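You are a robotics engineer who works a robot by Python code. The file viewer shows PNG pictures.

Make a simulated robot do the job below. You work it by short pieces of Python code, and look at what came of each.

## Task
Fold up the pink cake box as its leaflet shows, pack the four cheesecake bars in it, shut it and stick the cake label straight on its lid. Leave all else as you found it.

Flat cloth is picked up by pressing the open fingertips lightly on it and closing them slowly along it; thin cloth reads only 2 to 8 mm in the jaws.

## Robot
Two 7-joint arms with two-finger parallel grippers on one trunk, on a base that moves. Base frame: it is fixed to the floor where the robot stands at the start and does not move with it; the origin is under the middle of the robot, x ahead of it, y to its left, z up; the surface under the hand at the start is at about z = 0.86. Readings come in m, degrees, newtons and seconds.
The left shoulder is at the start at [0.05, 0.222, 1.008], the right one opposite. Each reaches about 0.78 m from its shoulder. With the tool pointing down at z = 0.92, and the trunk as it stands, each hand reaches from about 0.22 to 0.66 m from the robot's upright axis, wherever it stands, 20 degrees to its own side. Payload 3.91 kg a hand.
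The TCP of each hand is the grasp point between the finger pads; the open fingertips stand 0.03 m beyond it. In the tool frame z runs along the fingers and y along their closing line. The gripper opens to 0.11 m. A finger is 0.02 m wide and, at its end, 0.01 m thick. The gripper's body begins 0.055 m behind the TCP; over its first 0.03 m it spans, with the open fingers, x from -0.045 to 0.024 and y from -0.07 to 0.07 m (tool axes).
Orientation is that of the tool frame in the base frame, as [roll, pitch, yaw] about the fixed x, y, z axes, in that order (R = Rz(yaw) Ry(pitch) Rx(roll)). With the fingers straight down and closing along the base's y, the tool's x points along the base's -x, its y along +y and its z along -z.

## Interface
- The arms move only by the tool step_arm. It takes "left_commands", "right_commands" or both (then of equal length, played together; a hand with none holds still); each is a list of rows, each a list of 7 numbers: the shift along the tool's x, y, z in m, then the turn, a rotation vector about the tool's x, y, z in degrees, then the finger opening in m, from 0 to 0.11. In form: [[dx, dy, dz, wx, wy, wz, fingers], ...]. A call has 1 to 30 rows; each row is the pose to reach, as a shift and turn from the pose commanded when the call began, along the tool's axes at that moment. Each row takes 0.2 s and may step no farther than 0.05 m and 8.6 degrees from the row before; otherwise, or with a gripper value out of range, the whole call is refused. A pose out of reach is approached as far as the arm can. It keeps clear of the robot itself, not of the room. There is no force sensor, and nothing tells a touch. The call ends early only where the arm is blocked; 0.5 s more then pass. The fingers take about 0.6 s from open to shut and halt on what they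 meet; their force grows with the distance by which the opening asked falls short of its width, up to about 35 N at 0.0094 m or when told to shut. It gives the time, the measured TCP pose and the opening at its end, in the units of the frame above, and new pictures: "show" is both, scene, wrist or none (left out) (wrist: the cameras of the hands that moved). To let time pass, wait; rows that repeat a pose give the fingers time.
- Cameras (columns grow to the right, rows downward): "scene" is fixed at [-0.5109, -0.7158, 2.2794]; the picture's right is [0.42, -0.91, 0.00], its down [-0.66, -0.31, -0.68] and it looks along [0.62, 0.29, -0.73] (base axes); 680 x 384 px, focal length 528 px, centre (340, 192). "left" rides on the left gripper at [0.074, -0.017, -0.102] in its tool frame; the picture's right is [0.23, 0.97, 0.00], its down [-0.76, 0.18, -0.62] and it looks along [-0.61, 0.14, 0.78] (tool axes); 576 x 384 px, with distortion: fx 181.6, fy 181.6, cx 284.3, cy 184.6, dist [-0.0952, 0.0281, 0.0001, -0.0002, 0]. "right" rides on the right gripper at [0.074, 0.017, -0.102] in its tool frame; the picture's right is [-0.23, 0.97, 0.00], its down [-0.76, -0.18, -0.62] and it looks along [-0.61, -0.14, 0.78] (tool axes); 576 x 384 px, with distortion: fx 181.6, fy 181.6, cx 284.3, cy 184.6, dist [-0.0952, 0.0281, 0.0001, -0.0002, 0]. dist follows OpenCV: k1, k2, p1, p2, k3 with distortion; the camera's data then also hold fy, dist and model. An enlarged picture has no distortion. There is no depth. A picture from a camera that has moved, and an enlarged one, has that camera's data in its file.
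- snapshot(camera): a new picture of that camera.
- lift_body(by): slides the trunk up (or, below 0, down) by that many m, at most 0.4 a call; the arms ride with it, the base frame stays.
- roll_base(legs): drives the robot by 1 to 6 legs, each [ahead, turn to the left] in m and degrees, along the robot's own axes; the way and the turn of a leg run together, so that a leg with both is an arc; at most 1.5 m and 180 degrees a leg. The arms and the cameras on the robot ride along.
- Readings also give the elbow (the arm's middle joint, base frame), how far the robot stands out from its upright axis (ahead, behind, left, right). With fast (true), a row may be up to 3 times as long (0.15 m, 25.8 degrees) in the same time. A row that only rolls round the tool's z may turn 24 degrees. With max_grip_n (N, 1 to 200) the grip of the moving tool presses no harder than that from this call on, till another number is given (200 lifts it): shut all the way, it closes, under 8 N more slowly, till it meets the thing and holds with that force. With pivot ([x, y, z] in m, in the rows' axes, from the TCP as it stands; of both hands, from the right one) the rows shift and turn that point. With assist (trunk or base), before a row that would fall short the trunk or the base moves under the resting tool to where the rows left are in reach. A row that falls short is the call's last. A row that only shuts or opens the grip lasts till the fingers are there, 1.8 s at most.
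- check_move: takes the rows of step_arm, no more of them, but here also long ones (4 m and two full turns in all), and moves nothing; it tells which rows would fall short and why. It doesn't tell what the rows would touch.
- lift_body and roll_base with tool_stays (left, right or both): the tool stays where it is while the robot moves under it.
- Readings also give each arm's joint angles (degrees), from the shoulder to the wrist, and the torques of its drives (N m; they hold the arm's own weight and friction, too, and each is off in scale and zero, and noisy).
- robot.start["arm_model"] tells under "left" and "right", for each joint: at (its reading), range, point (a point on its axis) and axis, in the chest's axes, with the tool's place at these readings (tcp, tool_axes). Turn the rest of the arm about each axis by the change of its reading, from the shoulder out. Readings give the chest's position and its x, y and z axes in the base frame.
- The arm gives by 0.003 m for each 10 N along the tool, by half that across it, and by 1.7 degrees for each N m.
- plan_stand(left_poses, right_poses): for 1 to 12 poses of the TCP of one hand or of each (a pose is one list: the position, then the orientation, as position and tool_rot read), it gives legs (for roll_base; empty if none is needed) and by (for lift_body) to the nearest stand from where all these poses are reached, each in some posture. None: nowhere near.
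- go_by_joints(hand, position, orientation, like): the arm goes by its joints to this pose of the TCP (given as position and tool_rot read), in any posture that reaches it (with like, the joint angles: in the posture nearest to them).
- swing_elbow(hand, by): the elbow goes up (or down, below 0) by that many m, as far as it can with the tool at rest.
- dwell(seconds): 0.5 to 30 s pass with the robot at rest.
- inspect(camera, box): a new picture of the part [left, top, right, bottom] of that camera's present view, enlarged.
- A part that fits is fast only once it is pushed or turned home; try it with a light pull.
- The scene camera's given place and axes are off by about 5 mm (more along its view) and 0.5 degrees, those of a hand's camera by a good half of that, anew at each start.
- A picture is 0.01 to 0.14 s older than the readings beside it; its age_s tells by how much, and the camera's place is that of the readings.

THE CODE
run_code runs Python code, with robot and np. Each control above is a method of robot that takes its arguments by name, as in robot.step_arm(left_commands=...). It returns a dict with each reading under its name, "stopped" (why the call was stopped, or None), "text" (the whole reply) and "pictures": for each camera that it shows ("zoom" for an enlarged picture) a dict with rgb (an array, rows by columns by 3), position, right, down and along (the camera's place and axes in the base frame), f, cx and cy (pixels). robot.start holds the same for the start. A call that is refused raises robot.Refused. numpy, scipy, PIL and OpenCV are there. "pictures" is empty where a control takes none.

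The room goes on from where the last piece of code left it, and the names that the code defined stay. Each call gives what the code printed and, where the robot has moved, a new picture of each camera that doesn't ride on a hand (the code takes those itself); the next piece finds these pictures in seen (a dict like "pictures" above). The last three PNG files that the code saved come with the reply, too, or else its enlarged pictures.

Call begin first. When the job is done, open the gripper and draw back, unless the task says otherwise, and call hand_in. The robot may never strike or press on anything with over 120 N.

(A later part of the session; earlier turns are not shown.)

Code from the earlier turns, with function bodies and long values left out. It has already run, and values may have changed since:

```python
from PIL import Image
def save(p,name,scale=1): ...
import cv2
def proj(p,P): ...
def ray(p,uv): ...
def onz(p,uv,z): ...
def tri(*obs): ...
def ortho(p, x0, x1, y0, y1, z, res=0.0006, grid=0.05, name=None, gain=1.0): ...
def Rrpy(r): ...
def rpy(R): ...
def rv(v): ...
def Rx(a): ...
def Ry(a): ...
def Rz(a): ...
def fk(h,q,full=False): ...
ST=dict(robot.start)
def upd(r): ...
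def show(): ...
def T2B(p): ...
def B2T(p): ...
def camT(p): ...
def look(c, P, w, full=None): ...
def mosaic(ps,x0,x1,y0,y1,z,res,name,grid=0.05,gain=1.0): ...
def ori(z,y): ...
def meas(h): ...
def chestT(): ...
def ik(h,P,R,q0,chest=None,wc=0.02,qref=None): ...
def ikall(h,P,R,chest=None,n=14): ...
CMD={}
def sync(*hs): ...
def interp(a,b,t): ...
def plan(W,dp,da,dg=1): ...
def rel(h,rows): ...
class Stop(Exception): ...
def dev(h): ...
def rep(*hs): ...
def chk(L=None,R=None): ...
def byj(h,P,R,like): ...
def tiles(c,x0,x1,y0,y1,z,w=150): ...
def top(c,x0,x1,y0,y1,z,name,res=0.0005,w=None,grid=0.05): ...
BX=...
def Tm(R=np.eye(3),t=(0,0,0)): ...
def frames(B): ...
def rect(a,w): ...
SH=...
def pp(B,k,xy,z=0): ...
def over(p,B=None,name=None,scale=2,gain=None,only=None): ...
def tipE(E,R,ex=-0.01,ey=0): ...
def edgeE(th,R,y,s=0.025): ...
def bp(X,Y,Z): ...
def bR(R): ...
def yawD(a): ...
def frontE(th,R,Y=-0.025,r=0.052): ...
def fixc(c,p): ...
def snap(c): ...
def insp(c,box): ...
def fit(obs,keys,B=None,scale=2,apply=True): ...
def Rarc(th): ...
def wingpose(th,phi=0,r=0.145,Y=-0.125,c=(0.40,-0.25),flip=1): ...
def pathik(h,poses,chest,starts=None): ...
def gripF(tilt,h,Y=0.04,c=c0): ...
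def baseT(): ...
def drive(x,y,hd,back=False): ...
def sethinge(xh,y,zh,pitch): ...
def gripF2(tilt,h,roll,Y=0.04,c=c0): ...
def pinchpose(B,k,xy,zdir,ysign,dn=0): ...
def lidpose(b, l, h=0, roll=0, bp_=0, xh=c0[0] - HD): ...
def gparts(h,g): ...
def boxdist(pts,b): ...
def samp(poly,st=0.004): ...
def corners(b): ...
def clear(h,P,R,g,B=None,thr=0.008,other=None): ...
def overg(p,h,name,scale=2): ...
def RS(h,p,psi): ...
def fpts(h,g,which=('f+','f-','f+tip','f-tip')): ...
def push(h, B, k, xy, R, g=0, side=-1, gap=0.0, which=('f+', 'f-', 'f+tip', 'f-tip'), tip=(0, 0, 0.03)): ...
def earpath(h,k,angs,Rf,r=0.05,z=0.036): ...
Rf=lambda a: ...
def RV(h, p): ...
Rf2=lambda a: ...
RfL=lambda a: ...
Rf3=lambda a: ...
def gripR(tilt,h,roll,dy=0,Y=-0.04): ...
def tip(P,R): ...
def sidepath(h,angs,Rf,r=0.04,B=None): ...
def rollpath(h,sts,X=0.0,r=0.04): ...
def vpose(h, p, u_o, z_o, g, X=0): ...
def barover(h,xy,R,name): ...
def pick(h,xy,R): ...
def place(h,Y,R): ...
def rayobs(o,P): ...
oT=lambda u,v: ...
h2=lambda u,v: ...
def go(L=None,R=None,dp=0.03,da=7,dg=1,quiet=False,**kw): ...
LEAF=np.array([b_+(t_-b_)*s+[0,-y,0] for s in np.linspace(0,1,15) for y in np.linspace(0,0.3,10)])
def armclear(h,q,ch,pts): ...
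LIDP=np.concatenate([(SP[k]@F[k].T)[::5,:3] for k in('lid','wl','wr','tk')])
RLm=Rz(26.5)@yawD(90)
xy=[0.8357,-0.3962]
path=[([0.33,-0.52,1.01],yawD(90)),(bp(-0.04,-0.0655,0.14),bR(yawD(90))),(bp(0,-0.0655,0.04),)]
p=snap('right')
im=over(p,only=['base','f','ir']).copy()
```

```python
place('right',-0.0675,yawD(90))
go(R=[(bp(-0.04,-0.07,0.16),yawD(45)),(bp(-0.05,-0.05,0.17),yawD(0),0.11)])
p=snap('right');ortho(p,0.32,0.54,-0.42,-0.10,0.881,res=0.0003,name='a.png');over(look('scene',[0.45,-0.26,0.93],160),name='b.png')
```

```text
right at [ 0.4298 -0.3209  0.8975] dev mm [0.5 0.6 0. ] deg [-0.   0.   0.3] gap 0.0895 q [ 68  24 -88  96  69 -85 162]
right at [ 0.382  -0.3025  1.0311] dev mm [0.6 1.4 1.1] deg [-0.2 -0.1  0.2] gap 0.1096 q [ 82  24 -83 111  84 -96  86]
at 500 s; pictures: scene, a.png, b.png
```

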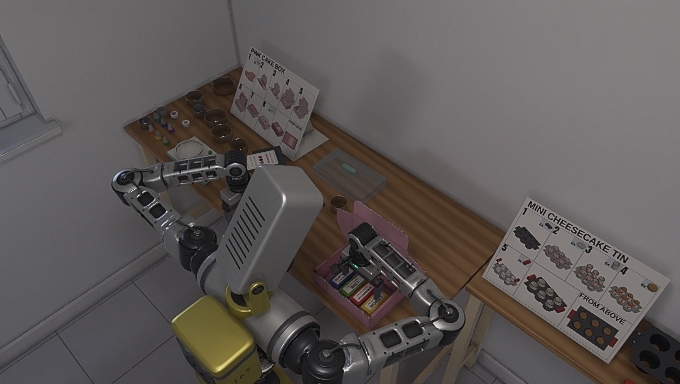

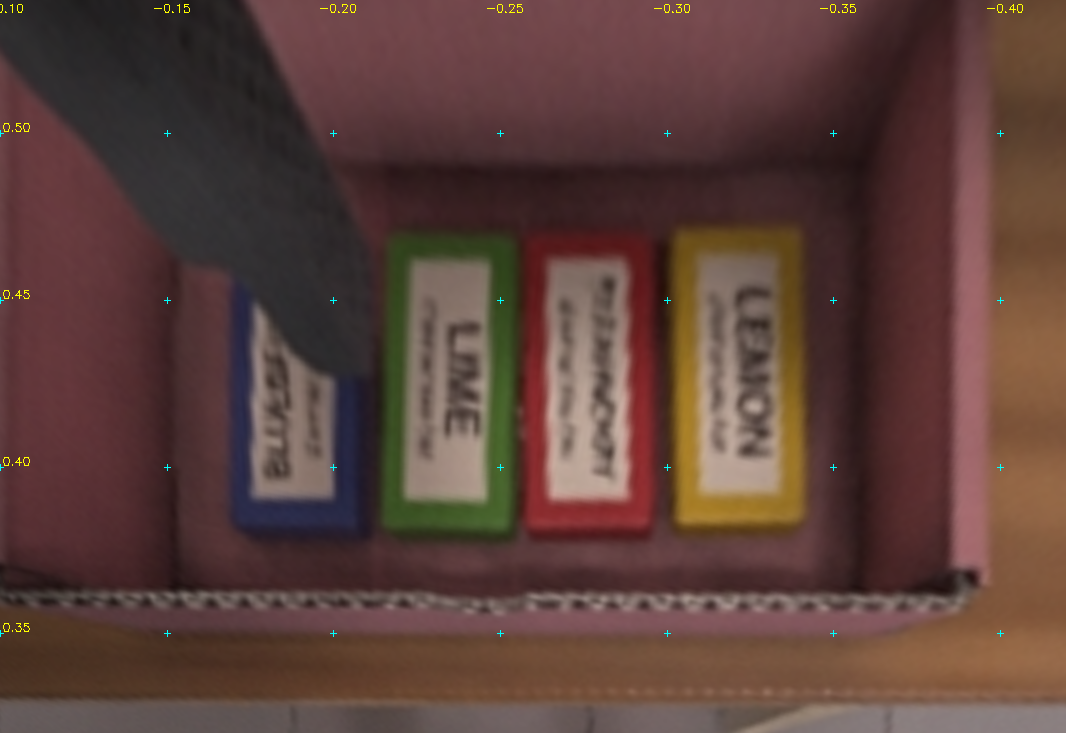

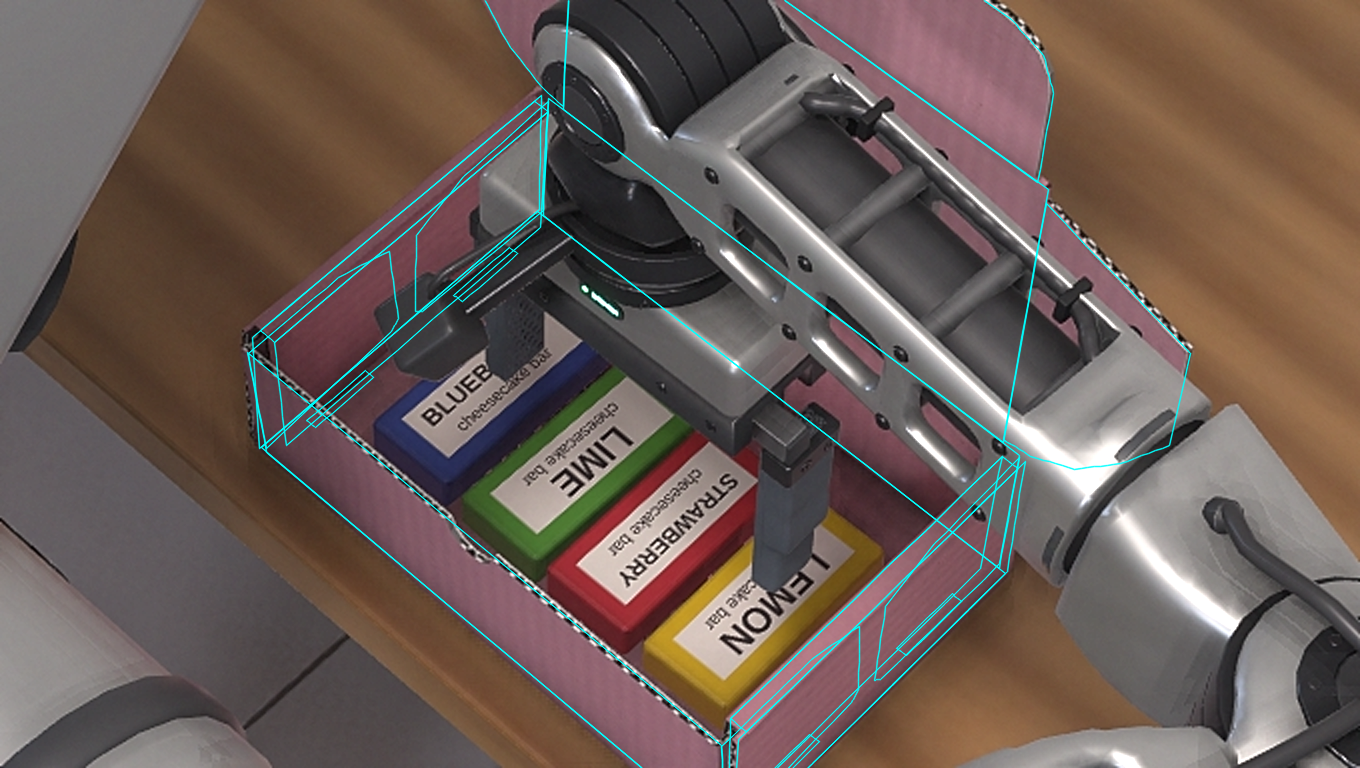

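```python
BX.update(x=0.431,y=-0.2543,f=84.5,b=88.7)
def tuckpose(t,ph=45,ys=1):
    a=np.radians(ph)   # tk frame: x away from crease, y = box Y
    return pinchpose(dict(BX,tk=t),'tk',(0.046,-0.075),(-np.cos(a),np.sin(a)),ys)
def wingp(h,w,ph=25,ys=1,s=0.092,d=0.045):
    k='w'+h[0];sg=1 if h=='right' else -1;a=np.radians(ph)
    return pinchpose(dict(BX,**{k:w}),k,(d,sg*s),(-np.cos(a),-sg*np.sin(a)),ys)
ch=chestT()
for ys in(1,-1):
    ps=[tuckpose(t,45,ys) for t in(0,30,60,90,112)];b=pathik('right',ps,ch)
    print('tuck',ys,'x axis',ps[0][1][:,0],round(b[0]),[q.round(0) for q in b[1][::2]])
    print('   ',[{k:v for k,v in clear('right',*p,0.003,dict(BX,tk=t)).items() if not(k[0]=='f' and k.endswith('tk'))} for p,t in zip(ps,(0,30,60,90,112))])
for h in('right','left'):
  for ys in(1,-1):
    ps=[wingp(h,t,25,ys) for t in(0,30,60,90,106)];b=pathik(h,ps,ch)
    print('wing',h,ys,'x axis',ps[0][1][:,0],round(b[0]),[q.round(0) for q in b[1][::2]])
    print('   ',[{k:v for k,v in clear(h,*p,0.003,dict(BX,tk=68,**{'w'+h[0]:t})).items() if not(k[0]=='f' and k.endswith('w'+h[0]))} for p,t in zip(ps,(0,30,60,90,106))])
```

```text
tuck 1 x axis [-0.0173 -0.7071 -0.7069] 17 [array([ 97.,  41., -94.,  88., -50.,  60., 128.]), array([  24.,   29.,  -22.,  127., -130.,   62.,  112.]), array([  4.,  28., -26., 115., -57.,  12., -17.])]
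    [{}, {}, {}, {}, {}]
tuck -1 x axis [0.0173 0.7071 0.7069] 17 [array([ 79.,  39., -68.,  88., 112., -72., 136.]), array([ 22.,  24., -18., 127.,  49., -67., 107.]), array([ 17.,  43., -46., 115.,  57.,  12.,  59.])]
    [{}, {}, {}, {}, {}]
wing right 1 x axis [-0.0213 -0.4226 -0.9061] 14 [array([ 40.,  37., -30.,  81., 109., -80., -69.]), array([ 15.,  41., -30., 130.,  24., -53.,  25.]), array([ 10.,  -1., -40., 122., -44., -87.,  41.])]
    [{}, {}, {}, {}, {}]
wing right -1 x axis [0.0213 0.4226 0.9061] -3 [array([ 61.,  50., -69.,  81., -43.,  63., -81.]), array([   6.,   24.,  -16.,  130., -153.,   62.,    4.]), array([ 101.,   13., -126.,  122., -147.,  100.,  136.])]
    [{}, {}, {}, {}, {}]
wing left 1 x axis [ 0.0198 -0.4227  0.9061] -7 [array([ 107.,   40., -146.,   80., -161.,  -57.,   59.]), array([   5.,   25.,  -14.,  130., -150.,   61.,    3.]), array([ 101.,   16., -126.,  123., -150.,   99.,  134.])]
    [{}, {}, {}, {}, {}]
wing left -1 x axis [-0.0198  0.4227 -0.9061] 13 [array([ 66.,  51., -76.,  80., -38.,  62.,  95.]), array([ 43.,  61., -65., 130.,  15., -42.,  57.]), array([ 10.,  -0., -38., 123., -43., -86.,  40.])]
    [{}, {}, {}, {}, {}]
at 500 s; pictures: none, as the robot has not moved
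```

```python
rep()
print(BX)
import inspect as _i
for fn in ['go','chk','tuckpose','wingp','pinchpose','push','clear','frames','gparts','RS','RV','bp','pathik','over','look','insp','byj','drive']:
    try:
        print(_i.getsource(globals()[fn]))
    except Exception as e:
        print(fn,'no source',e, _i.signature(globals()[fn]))
p=snap('scene'); save(p,'sc',2)
```

```text
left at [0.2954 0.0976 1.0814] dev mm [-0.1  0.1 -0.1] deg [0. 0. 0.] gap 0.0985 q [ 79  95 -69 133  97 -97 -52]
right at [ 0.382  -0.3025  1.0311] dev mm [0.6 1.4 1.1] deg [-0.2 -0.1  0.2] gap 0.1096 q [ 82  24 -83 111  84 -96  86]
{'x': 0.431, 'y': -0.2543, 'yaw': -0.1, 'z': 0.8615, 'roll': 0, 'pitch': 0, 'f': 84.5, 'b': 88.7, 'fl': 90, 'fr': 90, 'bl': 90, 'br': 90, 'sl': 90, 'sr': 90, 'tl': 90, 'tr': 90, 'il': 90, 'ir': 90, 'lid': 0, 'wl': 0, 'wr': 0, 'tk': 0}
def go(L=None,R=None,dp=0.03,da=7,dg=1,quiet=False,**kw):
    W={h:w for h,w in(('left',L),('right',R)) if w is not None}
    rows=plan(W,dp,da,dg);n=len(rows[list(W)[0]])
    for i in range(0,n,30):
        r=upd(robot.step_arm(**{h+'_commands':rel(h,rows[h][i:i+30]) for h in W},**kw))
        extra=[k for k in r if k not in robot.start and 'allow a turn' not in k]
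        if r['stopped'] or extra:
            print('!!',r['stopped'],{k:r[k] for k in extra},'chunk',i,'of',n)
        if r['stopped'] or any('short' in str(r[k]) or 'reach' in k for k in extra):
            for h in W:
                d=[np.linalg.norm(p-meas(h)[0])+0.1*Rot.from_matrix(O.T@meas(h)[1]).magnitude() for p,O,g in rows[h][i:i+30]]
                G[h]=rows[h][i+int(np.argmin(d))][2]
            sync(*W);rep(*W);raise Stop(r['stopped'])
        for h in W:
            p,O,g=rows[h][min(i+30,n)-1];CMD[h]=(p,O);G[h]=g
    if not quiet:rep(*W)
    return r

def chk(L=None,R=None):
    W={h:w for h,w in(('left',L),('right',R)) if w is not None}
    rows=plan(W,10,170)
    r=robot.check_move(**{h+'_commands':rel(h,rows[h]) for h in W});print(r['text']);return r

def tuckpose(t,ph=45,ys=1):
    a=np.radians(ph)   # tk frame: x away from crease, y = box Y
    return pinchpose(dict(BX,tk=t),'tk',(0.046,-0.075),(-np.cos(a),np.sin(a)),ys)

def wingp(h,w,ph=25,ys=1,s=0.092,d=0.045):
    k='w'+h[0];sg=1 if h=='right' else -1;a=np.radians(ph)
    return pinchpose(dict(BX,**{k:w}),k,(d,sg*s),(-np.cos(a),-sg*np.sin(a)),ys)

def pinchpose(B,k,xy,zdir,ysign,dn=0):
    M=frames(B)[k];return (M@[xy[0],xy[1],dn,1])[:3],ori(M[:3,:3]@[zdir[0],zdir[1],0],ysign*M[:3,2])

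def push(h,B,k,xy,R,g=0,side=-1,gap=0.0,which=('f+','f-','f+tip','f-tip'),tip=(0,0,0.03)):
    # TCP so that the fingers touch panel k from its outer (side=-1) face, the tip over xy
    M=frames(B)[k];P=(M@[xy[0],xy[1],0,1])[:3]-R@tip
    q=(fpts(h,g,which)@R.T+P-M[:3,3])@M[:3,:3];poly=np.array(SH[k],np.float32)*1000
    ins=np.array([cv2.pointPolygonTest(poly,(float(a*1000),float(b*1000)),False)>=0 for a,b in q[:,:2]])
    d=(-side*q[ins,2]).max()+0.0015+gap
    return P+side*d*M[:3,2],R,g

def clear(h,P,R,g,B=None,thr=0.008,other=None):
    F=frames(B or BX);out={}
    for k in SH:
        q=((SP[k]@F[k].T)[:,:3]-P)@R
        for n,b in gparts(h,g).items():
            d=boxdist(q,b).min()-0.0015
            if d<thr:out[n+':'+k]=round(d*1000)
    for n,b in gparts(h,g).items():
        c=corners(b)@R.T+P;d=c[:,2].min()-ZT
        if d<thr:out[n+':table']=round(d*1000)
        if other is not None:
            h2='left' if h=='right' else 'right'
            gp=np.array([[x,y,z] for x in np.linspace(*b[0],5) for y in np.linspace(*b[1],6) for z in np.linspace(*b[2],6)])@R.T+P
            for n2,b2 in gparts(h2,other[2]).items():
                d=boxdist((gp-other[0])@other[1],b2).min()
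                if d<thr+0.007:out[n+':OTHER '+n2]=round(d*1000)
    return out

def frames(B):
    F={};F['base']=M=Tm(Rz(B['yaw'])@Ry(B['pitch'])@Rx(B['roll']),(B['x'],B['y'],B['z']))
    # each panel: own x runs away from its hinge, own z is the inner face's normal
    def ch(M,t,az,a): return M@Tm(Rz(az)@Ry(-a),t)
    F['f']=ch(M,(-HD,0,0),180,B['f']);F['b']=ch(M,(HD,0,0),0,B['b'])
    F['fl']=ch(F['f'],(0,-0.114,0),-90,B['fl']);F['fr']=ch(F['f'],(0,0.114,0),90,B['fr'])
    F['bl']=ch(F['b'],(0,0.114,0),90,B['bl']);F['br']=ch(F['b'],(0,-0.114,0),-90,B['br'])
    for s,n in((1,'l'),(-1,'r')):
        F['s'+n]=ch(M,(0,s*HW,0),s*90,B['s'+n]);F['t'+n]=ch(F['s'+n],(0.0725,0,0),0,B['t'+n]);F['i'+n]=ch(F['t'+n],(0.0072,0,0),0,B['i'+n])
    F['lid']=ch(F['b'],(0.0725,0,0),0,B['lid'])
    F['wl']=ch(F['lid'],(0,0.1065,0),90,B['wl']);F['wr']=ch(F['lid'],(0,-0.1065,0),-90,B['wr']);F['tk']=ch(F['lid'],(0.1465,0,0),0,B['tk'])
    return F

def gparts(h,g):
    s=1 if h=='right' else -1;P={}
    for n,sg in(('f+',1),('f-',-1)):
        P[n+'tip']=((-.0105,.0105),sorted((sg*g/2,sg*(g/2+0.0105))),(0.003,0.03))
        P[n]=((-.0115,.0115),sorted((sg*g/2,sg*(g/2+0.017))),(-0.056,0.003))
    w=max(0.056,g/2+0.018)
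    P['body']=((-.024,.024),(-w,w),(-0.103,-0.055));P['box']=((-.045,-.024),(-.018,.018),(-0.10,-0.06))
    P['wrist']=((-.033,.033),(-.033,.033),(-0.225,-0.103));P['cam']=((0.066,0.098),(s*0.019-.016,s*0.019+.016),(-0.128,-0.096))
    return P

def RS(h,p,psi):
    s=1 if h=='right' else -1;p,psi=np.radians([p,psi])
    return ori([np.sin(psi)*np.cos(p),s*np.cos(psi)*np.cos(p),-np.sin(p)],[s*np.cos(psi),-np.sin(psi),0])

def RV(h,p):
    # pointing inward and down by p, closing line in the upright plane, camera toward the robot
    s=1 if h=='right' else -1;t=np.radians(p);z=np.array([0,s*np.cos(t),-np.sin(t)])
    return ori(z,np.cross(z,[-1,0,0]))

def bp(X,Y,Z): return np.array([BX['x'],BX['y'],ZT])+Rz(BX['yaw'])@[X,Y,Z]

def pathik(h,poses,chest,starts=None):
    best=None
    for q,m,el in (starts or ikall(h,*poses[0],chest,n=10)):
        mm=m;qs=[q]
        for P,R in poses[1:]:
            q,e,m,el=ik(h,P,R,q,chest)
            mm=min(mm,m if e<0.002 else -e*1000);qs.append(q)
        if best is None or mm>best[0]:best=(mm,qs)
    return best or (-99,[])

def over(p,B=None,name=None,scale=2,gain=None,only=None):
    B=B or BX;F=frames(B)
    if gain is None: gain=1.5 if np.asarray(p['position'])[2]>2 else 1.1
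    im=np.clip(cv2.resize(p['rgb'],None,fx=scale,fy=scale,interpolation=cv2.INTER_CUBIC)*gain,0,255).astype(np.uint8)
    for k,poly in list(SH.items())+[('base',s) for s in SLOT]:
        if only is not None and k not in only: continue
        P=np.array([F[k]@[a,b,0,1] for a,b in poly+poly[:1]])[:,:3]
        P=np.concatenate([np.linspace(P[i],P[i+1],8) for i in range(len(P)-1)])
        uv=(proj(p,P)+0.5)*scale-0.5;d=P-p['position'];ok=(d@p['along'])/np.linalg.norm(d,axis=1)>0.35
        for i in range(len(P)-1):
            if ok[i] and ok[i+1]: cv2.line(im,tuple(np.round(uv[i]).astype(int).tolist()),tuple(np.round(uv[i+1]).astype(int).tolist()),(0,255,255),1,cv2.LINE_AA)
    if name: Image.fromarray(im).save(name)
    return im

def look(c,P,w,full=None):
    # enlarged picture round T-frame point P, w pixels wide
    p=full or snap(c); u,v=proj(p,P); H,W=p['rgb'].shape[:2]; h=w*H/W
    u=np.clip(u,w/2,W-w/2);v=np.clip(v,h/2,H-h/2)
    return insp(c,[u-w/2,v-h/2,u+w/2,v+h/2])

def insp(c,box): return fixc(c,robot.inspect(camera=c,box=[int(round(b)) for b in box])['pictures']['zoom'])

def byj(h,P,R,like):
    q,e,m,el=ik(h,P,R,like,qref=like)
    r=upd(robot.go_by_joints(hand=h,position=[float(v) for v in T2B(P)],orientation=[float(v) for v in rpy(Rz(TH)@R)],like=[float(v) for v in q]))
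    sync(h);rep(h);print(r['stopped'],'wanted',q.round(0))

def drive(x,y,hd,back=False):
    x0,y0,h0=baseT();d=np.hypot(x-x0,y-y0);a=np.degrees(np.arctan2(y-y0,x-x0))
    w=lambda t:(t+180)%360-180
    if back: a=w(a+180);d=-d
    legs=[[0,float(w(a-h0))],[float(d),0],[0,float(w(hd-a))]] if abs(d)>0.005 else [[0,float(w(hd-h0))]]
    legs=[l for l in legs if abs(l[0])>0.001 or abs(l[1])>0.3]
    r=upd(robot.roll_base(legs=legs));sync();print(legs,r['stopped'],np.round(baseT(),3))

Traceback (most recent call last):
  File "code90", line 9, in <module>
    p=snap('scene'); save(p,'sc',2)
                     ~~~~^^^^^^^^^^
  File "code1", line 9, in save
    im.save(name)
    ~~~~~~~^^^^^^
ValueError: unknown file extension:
at 500 s; pictures: none, as the robot has not moved
```

```python
p=snap('scene'); save(p,'sc.png',2)
z=look('scene',bp(0.03,0,0.12),230); over(z,name='z.png',scale=2)
pr=snap('right'); over(pr,name='r.png')
print(SH['lid'],SH['wl'],SH['wr'],SH['tk'],SH['f'],SH['fl'],SH['ir'])
```

```text
[(0, -0.1065), (0.1465, -0.1065), (0.1465, 0.1065), (0, 0.1065)] [(0, -0.002), (0.012, -0.004), (0.03, -0.015), (0.047, -0.036), (0.0635, -0.064), (0.0635, -0.117), (0, -0.139)] [(0, 0.002), (0.012, 0.004), (0.03, 0.015), (0.047, 0.036), (0.0635, 0.064), (0.0635, 0.117), (0, 0.139)] [(0, -0.102), (0.047, -0.102), (0.061, -0.096), (0.067, -0.082), (0.067, 0.082), (0.061, 0.096), (0.047, 0.102), (0, 0.102)] [(0, -0.114), (0.072, -0.114), (0.072, 0.114), (0, 0.114)] [(0, 0.003), (0.067, 0.003), (0.071, 0.007), (0.071, 0.055), (0.046, 0.067), (0, 0.071)] [(0, -0.072), (0.0705, -0.069), (0.0705, 0.069), (0, 0.072)]
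at 500 s; pictures: sc.png, z.png, r.png
```

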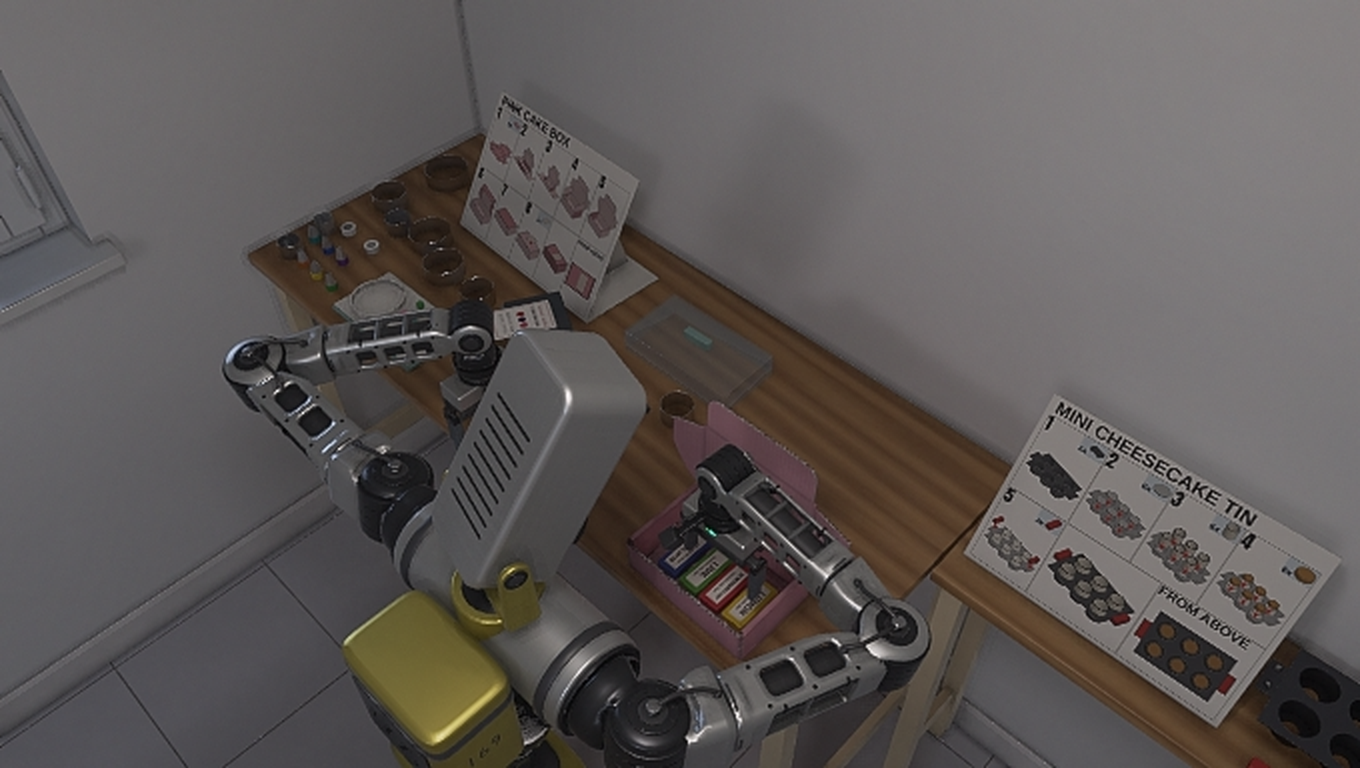

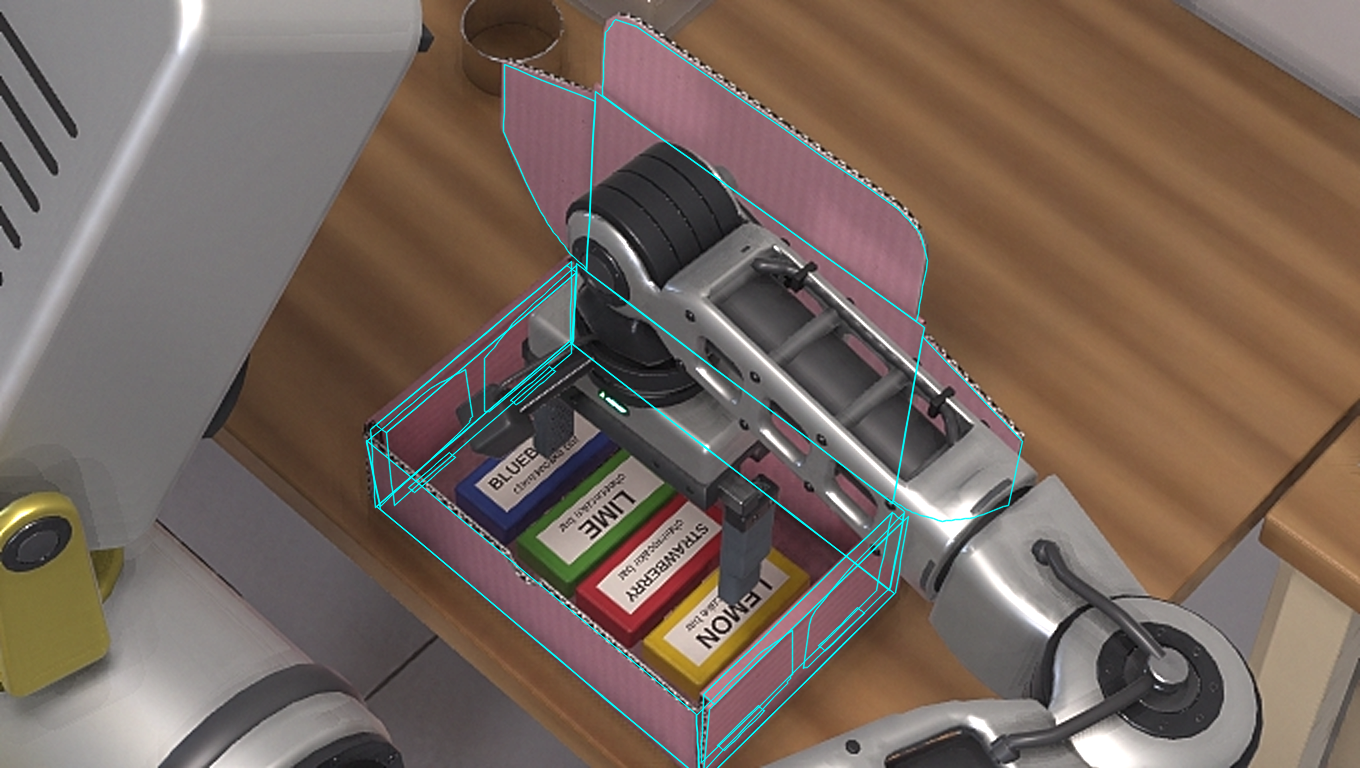

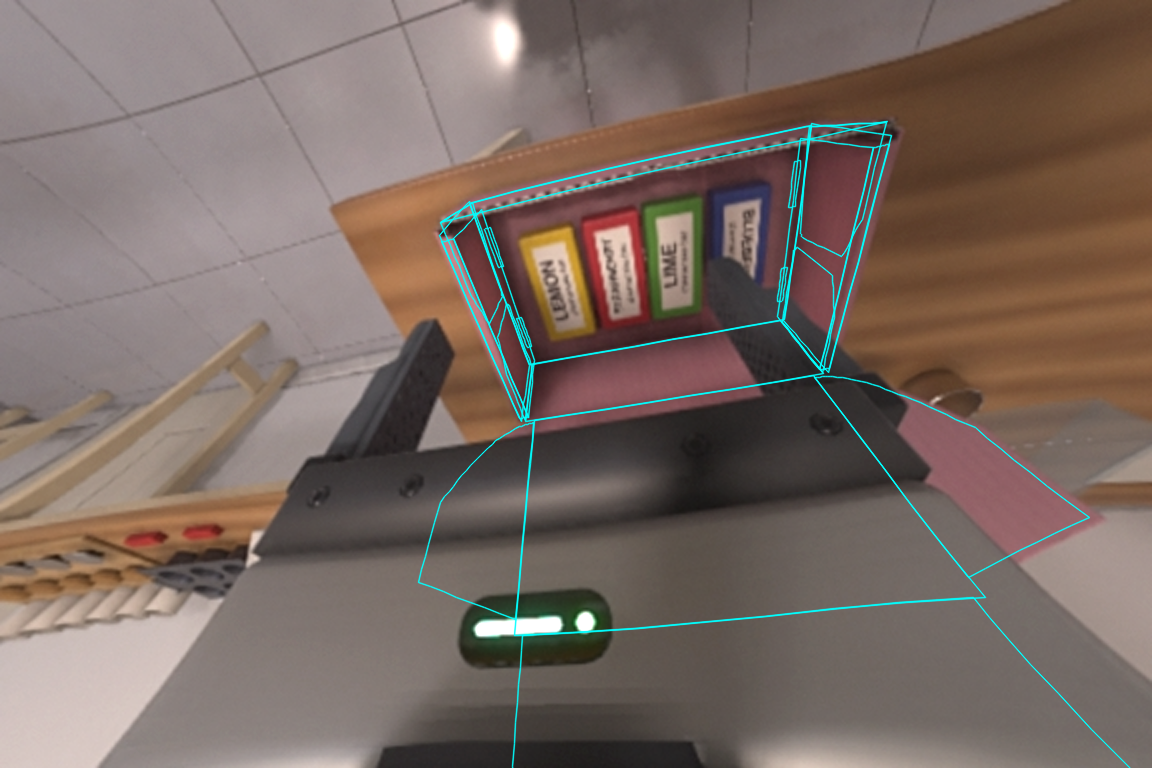

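```python
a=insp('scene',[225,85,275,135]); save(a,'a.png',1.5)
b=insp('scene',[250,100,310,160]); save(b,'b.png',1.5)
print(a['rgb'].shape)
```

```text
(384, 680, 3)
at 500 s; pictures: a.png, b.png
```

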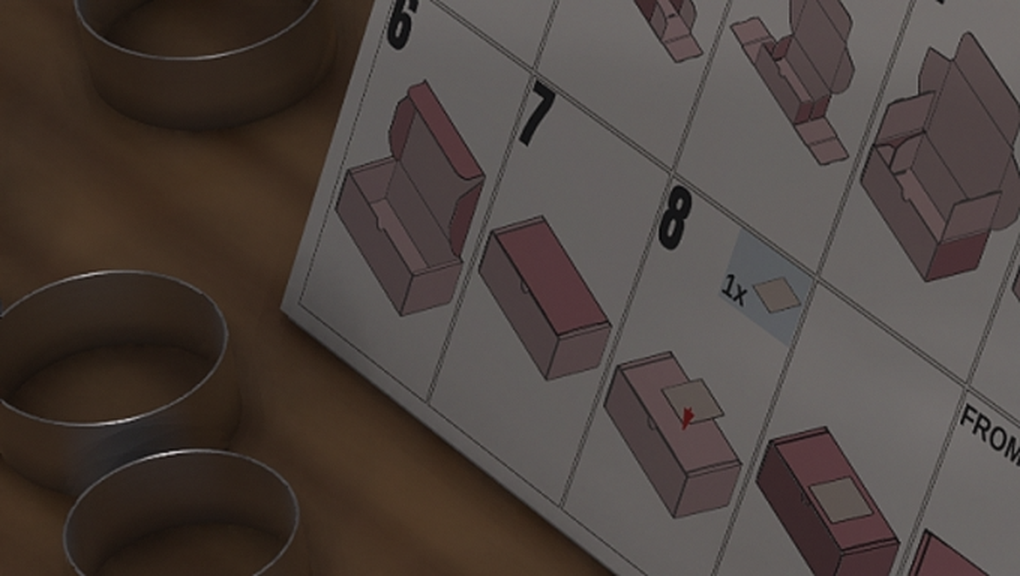

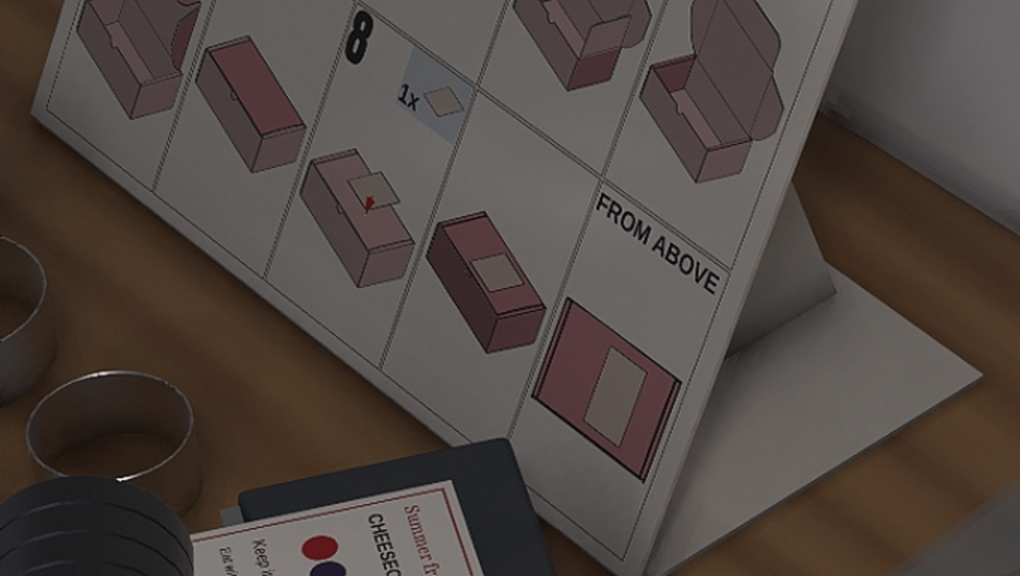

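```python
import time
t0=time.time()
ch=chestT()
print(ch if not isinstance(ch,tuple) else ch)
def wp(h,w,ph,ys,s,d,lid=0):
    k='w'+h[0];sg=1 if h=='right' else -1;a=np.radians(ph)
    return pinchpose(dict(BX,lid=lid,**{k:w}),k,(d,sg*s),(-np.cos(a),-sg*np.sin(a)),ys)
for h in ('right','left'):
  for ph in (60,75):
    for ys in (1,-1):
        ps=[wp(h,w,ph,ys,0.108,0.042,-5) for w in range(0,106,15)]
        if ps[-1][1][0,0]>0: continue
        m,qs=pathik(h,ps,ch)
        print(h,ph,ys,round(m),qs[0].round(0),qs[-1].round(0),clear(h,*ps[-1],0.003,dict(BX,lid=-5,wl=105,wr=105)),clear(h,*ps[0],0.04,dict(BX,lid=-5)))
def tp(t,ph,ys,y0,lid=0,d=0.046):
    a=np.radians(ph)
    return pinchpose(dict(BX,tk=t,lid=lid),'tk',(d,y0),(-np.cos(a),np.sin(a)),ys)
for ph,y0 in ((20,-0.03),(35,-0.03),(45,-0.02)):
    for ys in (1,-1):
        ps=[tp(t,ph,ys,y0) for t in np.linspace(0,108,8)]
        m,qs=pathik('right',ps,ch)
        print('tk',ph,ys,round(m),qs[0].round(0) if qs else None,qs[-1].round(0) if qs else None,clear('right',*ps[-1],0.003,dict(BX,tk=108,wl=65,wr=65)))
print(time.time()-t0)
```

```text
(array([ 0.0161, -0.2606,  1.2294]), array([[ 1.    , -0.0013,  0.    ],
       [ 0.0013,  1.    ,  0.    ],
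       [ 0.    ,  0.    ,  1.    ]]))
right 60 1 29 [ 76.  40. -72.  81. 105. -82. -50.] [  97.   28. -100.  109.   70.  -86.   97.] {'f+tip:wr': 0, 'f+:wr': 0, 'f-tip:wr': 0, 'f-:wr': 0} {}
right 75 1 29 [ 86.  36. -85.  80. 101. -86. -45.] [ 97.  27. -98.  99.  86. -85.  86.] {'f+tip:wr': 0, 'f+:wr': 0, 'f-tip:wr': 0, 'f-:wr': 0, 'box:tk': 7} {}
left 60 -1 29 [ 76.  41. -72.  80. 105. -83. -52.] [  97.   30. -100.  110.   70.  -86.   96.] {'f+tip:wl': 0, 'f+:wl': 0, 'f-tip:wl': 0, 'f-:wl': 0} {}
left 75 -1 29 [ 86.  37. -85.  80. 102. -86. -47.] [ 97.  29. -98. 100.  86. -85.  85.] {'f+tip:wl': 0, 'f+:wl': 0, 'f-tip:wl': 0, 'f-:wl': 0, 'box:tk': 7} {}
tk 20 1 13 [ 94.  23. -81.  80. 103. -84. -31.] [ 15.  25. -54. 117. -71. -39.  -8.] {'f+tip:tk': 0, 'f+:tk': 0, 'f-tip:tk': 0, 'f-:tk': 0}
tk 20 -1 13 [ 99.  23. -89.  80. 109. -80. 147.] [ -9.  -5. -24. 117.  -9.  -5.  85.] {'f+tip:tk': 0, 'f+:tk': 0, 'f-tip:tk': 0, 'f-:tk': 0}
tk 35 1 14 [ 83.  28. -69.  84. 103. -78. -34.] [  9.  25. -41. 118. -55. -12. -22.] {'f+tip:tk': 0, 'f+:tk': 0, 'f-tip:tk': 0, 'f-:tk': 0}
tk 35 -1 14 [ 89.  30. -79.  84. 110. -73. 144.] [  1.  14. -29. 118.  23.  -7.  72.] {'f+tip:tk': 0, 'f+:tk': 0, 'f-tip:tk': 0, 'f-:tk': 0}
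tk 45 1 17 [100.  33. -98.  86. -49.  54. 132.] [   3.   15.  -26.  116. -108.   17.   26.] {'cam:wr': 0, 'f+tip:tk': 0, 'f+:tk': 0, 'f-tip:tk': 0, 'f-:tk': 0, 'body:tk': -1}
tk 45 -1 17 [ 85.  32. -76.  86. -67.  65. -40.] [   9.   24.  -35.  116. -126.    6. -129.] {'f+tip:tk': 0, 'f+:tk': 0, 'f-tip:tk': 0, 'f-:tk': 0, 'body:tk': -1, 'box:tk': -5}
25.815990924835205
at 500 s; pictures: none, as the robot has not moved
```

```python
t0=time.time()
def nz(c): return {k:v for k,v in c.items() if not (k.startswith('f') and k.endswith(':tk'))}
for ph,y0,d in ((45,-0.075,0.048),(55,-0.075,0.05),(50,-0.08,0.052),(35,-0.07,0.048)):
    for ys in (1,-1):
        cl={}
        for t in (0,60,90,110):
            for k,v in nz(clear('right',*tp(t,ph,ys,y0,0,d),0.003 if t else 0.03,dict(BX,tk=t,wl=65,wr=65),thr=0.012)).items(): cl[(t,k)]=v
        print(ph,y0,ys,cl)
q0=np.array([82,24,-83,111,84,-96,86.])
for dx in (0,-0.08):
  for dz in (0,-0.1):
    c2=(ch[0]+[dx,0,dz],ch[1])
    for ys,st in ((1,[80,35,-70,85,105,-75,-35]),(-1,[79,39,-68,88,112,-72,136])):
        ps=[tp(t,45,ys,-0.075,0,0.048) for t in np.linspace(0,110,9)]
        q,e,m,el=ik('right',*ps[0],np.array(st,float),c2)
        m,qs=pathik('right',ps,c2,starts=[(q,m,el)])
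        print(dx,dz,ys,round(m),[q.round(0).astype(int).tolist() for q in qs[::4]+qs[-2:-1]])
print(time.time()-t0)
```

```text
45 -0.075 1 {(90, 'body:wr'): 11, (110, 'body:wr'): -7}
45 -0.075 -1 {(90, 'body:wr'): 11, (110, 'body:wr'): -7, (110, 'box:wr'): 3}
55 -0.075 1 {(90, 'body:wr'): 3, (110, 'f+:wr'): 6, (110, 'body:wr'): -11}
55 -0.075 -1 {(90, 'body:wr'): 3, (110, 'f-:wr'): 6, (110, 'body:wr'): -11, (110, 'box:wr'): 3}
50 -0.08 1 {(90, 'body:wr'): 11, (110, 'f+:wr'): 9, (110, 'body:wr'): -5}
50 -0.08 -1 {(90, 'body:wr'): 11, (110, 'f-:wr'): 9, (110, 'body:wr'): -5, (110, 'box:wr'): 8}
35 -0.07 1 {(110, 'f+tip:lid'): 11, (110, 'body:wr'): 7}
35 -0.07 -1 {(110, 'f-tip:lid'): 11, (110, 'body:wr'): 7, (110, 'box:wr'): 6}
0 0 1 15 [[73, 36, -58, 88, 106, -78, -42], [51, 52, -54, 126, 55, -43, -43], [8, 36, -34, 117, -16, 5, -52], [17, 45, -41, 124, -1, -11, -48]]
0 0 -1 15 [[80, 39, -69, 88, 113, -72, 136], [26, 25, -20, 126, 52, -70, 113], [15, 42, -43, 117, 59, 8, 58], [5, 29, -23, 124, 53, -21, 67]]
0 -0.1 1 10 [[87, 34, -59, 82, 113, -84, -37], [72, 53, -57, 126, 69, -50, -39], [25, 46, -40, 128, -7, -12, -45], [37, 51, -46, 133, 11, -25, -42]]
0 -0.1 -1 10 [[94, 36, -70, 82, 121, -79, 140], [48, 32, -25, 126, 62, -76, 128], [13, 29, -22, 128, 51, -21, 66], [16, 23, -16, 133, 45, -43, 82]]
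-0.08 0 1 31 [[79, 23, -58, 59, 105, -84, -56], [55, 43, -52, 107, 66, -43, -60], [25, 34, -42, 100, 0, 9, -60], [33, 41, -49, 107, 16, -5, -59]]
-0.08 0 -1 33 [[80, 24, -62, 59, 108, -82, 123], [38, 25, -26, 107, 58, -63, 107], [37, 42, -59, 100, 59, 16, 70], [23, 31, -33, 107, 66, -15, 61]]
-0.08 -0.1 1 24 [[92, 20, -59, 51, 110, -91, -53], [71, 43, -53, 107, 75, -51, -55], [38, 41, -45, 110, 9, -4, -57], [47, 45, -50, 115, 27, -17, -57]]
-0.08 -0.1 -1 26 [[93, 21, -63, 51, 113, -89, 127], [57, 30, -32, 107, 66, -67, 118], [31, 33, -34, 110, 65, -11, 60], [29, 24, -22, 115, 53, -35, 77]]
5.480164289474487
at 500 s; pictures: none, as the robot has not moved
```

```python
YS={'right':1,'left':-1}
def wg(h,w,lid=0,back=0,g=0.0,ph=65):
    P,R=wp(h,w,ph,YS[h],0.108,0.042,lid);return (P-back*R[:,2],R,g)
for h in YS: print(h,wg(h,0,back=0.08)[0].round(3),wg(h,0)[1].round(2).tolist(),CMD[h][1].round(2).tolist())
Lw=[([0.36,0.02,1.15],None,0.04),wg('left',0,back=0.09,g=0.04)]
Rw=[([0.37,-0.36,1.15],None,0.04),wg('right',0,back=0.09,g=0.04)]
chk(L=Lw,R=Rw)
for h,W in (('left',Lw),('right',Rw)):
    a=(np.array(W[0][0]),CMD[h][1],0.04)
    for u in np.linspace(0,1,6):
        print(h,u,clear(h,*interp(a,W[1],u),thr=0.03))
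```

```text
right [ 0.511 -0.437  1.114] [[-0.01, -1.0, -0.02], [-0.91, 0.0, 0.42], [-0.42, 0.02, -0.91]] [[-1.0, -0.0, 0.0], [0.0, 1.0, 0.0], [0.0, 0.0, -1.0]]
left [ 0.512 -0.072  1.114] [[-0.01, 1.0, -0.02], [0.91, -0.0, -0.42], [-0.42, -0.02, -0.91]] [[0.01, 1.0, -0.01], [1.0, -0.01, 0.0], [0.0, -0.01, -1.0]]
every row is in reach
left 0.0 {}
left 0.2 {}
left 0.4 {}
left 0.6000000000000001 {}
left 0.8 {}
left 1.0 {}
right 0.0 {}
right 0.2 {}
right 0.4 {}
right 0.6000000000000001 {}
right 0.8 {}
right 1.0 {}
at 500 s; pictures: scene
```

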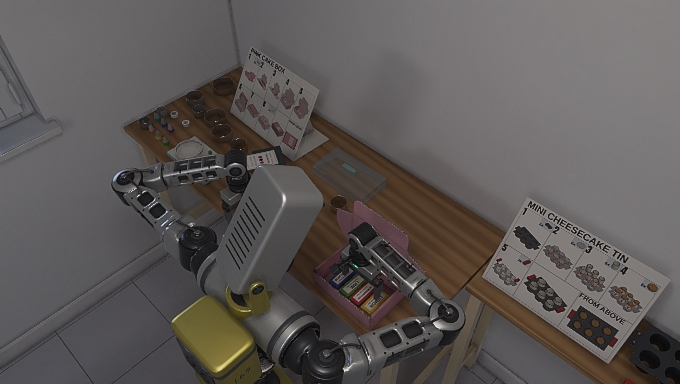

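```python
go(L=Lw,R=Rw,max_grip_n=200)
pl=snap('left');pr=snap('right');ps_=snap('scene')
over(pl,name='l.png',only=['lid','wl','wr','tk','b','tl','tr','f']);over(pr,name='r.png',only=['lid','wl','wr','tk','b','tl','tr','f'])
z=look('scene',bp(0.03,0,0.12),260); over(z,name='z.png',scale=2,only=['lid','wl','wr','tk','b','tl','tr','f'])
```

```text
left at [ 0.5118 -0.0678  1.1241] dev mm [-0.5  0.1  0.6] deg [ 0.3 -0.  -0.2] gap 0.0395 q [ 84  45 -66  85 104 -94 -49]
right at [ 0.5116 -0.4388  1.1257] dev mm [-0.   2.1  2.2] deg [-0.2 -0.1 -0.1] gap 0.0404 q [ 87  45 -71  85 106 -91 -47]
at 504 s; pictures: scene, l.png, r.png, z.png
```

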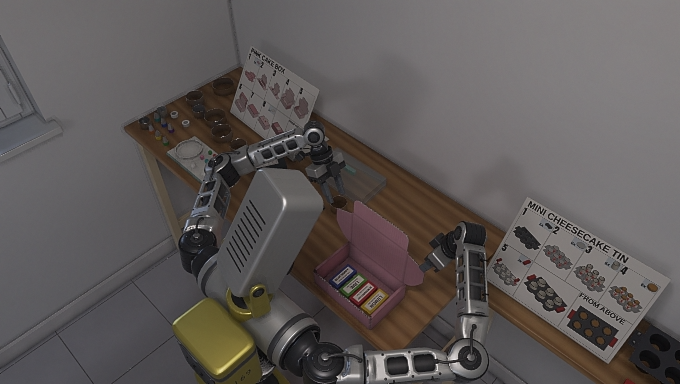

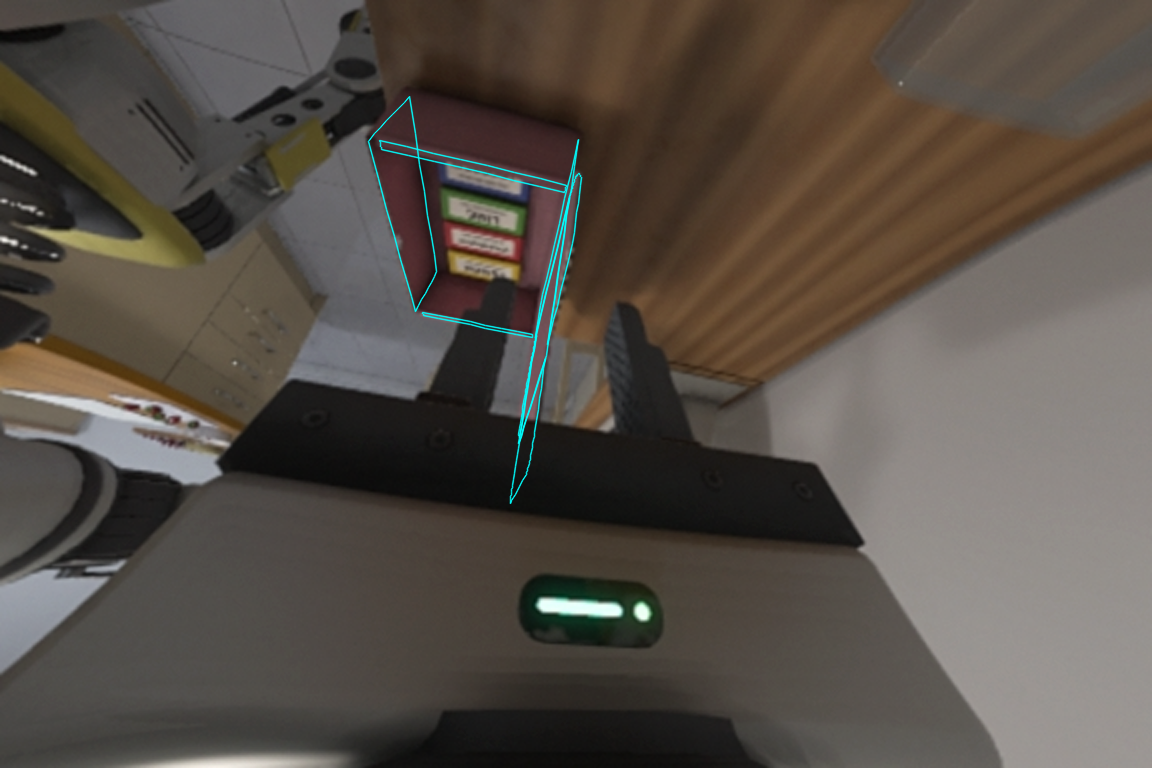

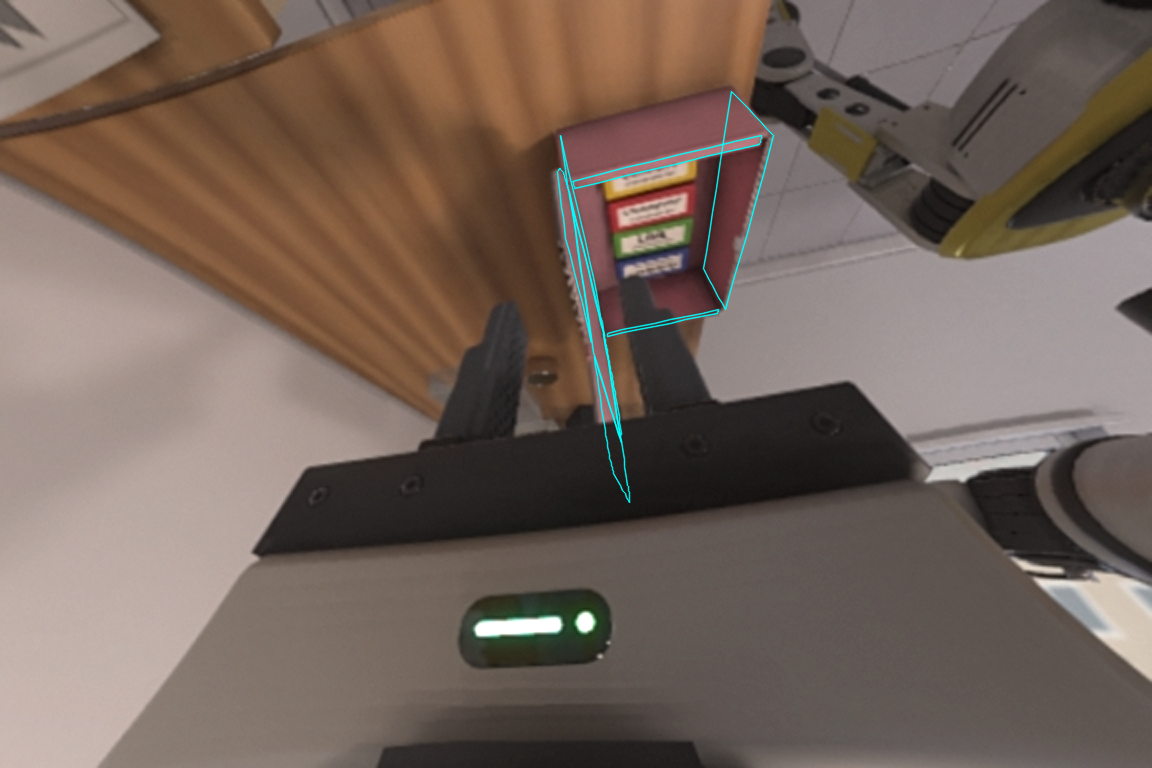

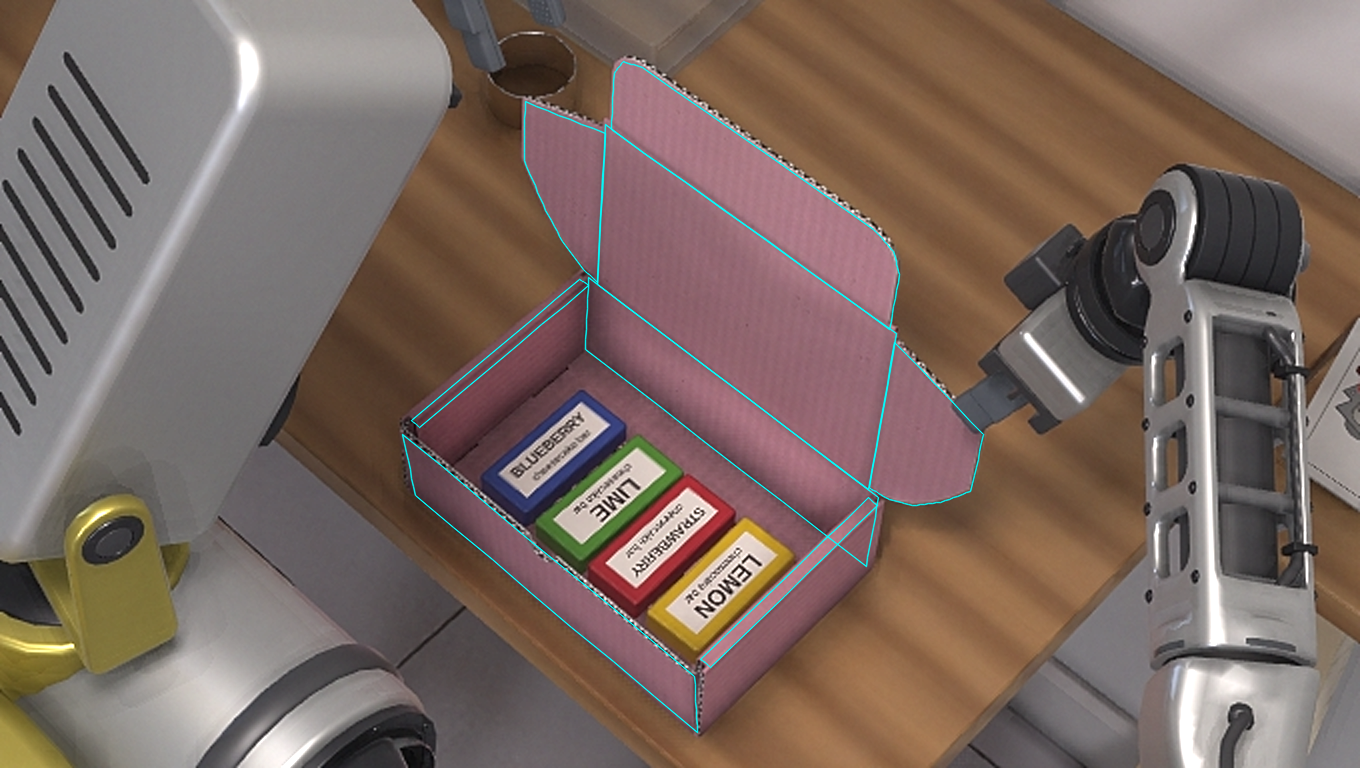

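```python
BX['lid']=-1
go(L=[wg('left',0,-1,g=0.04)],R=[wg('right',0,-1,g=0.04)],dp=0.02)
go(L=[(None,None,0.0)],R=[(None,None,0.0)],max_grip_n=15)
ws=list(np.linspace(0,50,9)[1:])
go(L=[wg('left',w,-1-w*0.08) for w in ws],R=[wg('right',w,-1-w*0.08) for w in ws])
BX.update(wl=50,wr=50,lid=-5)
LID=['lid','wl','wr','tk','tl','tr','f']
def views(only=LID,w=260,hands=('left','right')):
    global pl,pr,z
    if 'left' in hands: pl=snap('left');over(pl,name='l.png',only=only,gain=1.5)
    if 'right' in hands: pr=snap('right');over(pr,name='r.png',only=only)
    z=look('scene',bp(0.02,0,0.10),w); over(z,name='z.png',scale=2,only=only)
views()
```

```text
left at [ 0.512  -0.1063  1.0416] dev mm [-0.2 -0.3 -0.3] deg [-0.2 -0.   0.2] gap 0.0395 q [ 75  42 -68  86  98 -85 -48]
right at [ 0.5127 -0.4034  1.0425] dev mm [ 1.  -0.5  0.6] deg [0.1 0.1 0.1] gap 0.0404 q [ 78  42 -73  87 100 -82 -46]
left at [ 0.5119 -0.1061  1.0417] dev mm [-0.4 -0.2 -0.2] deg [-0.3 -0.   0.1] gap 0.0024 q [ 75  42 -68  86  98 -85 -48]
right at [ 0.5127 -0.4034  1.0426] dev mm [ 1.  -0.5  0.7] deg [0.1 0.1 0. ] gap 0.0024 q [ 78  42 -73  87 100 -82 -46]
left at [ 0.4885 -0.1184  1.0457] dev mm [0.7 2.5 0.8] deg [-0.1 -0.2  0.3] gap 0.0024 q [ 76  46 -72 107  80 -80  20]
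right at [ 0.4871 -0.3883  1.046 ] dev mm [-0.2 -0.4  1.1] deg [ 0.1 -0.2  0. ] gap 0.0026 q [ 81  45 -78 107  82 -77  22]
at 511 s; pictures: scene, l.png, r.png, z.png
```

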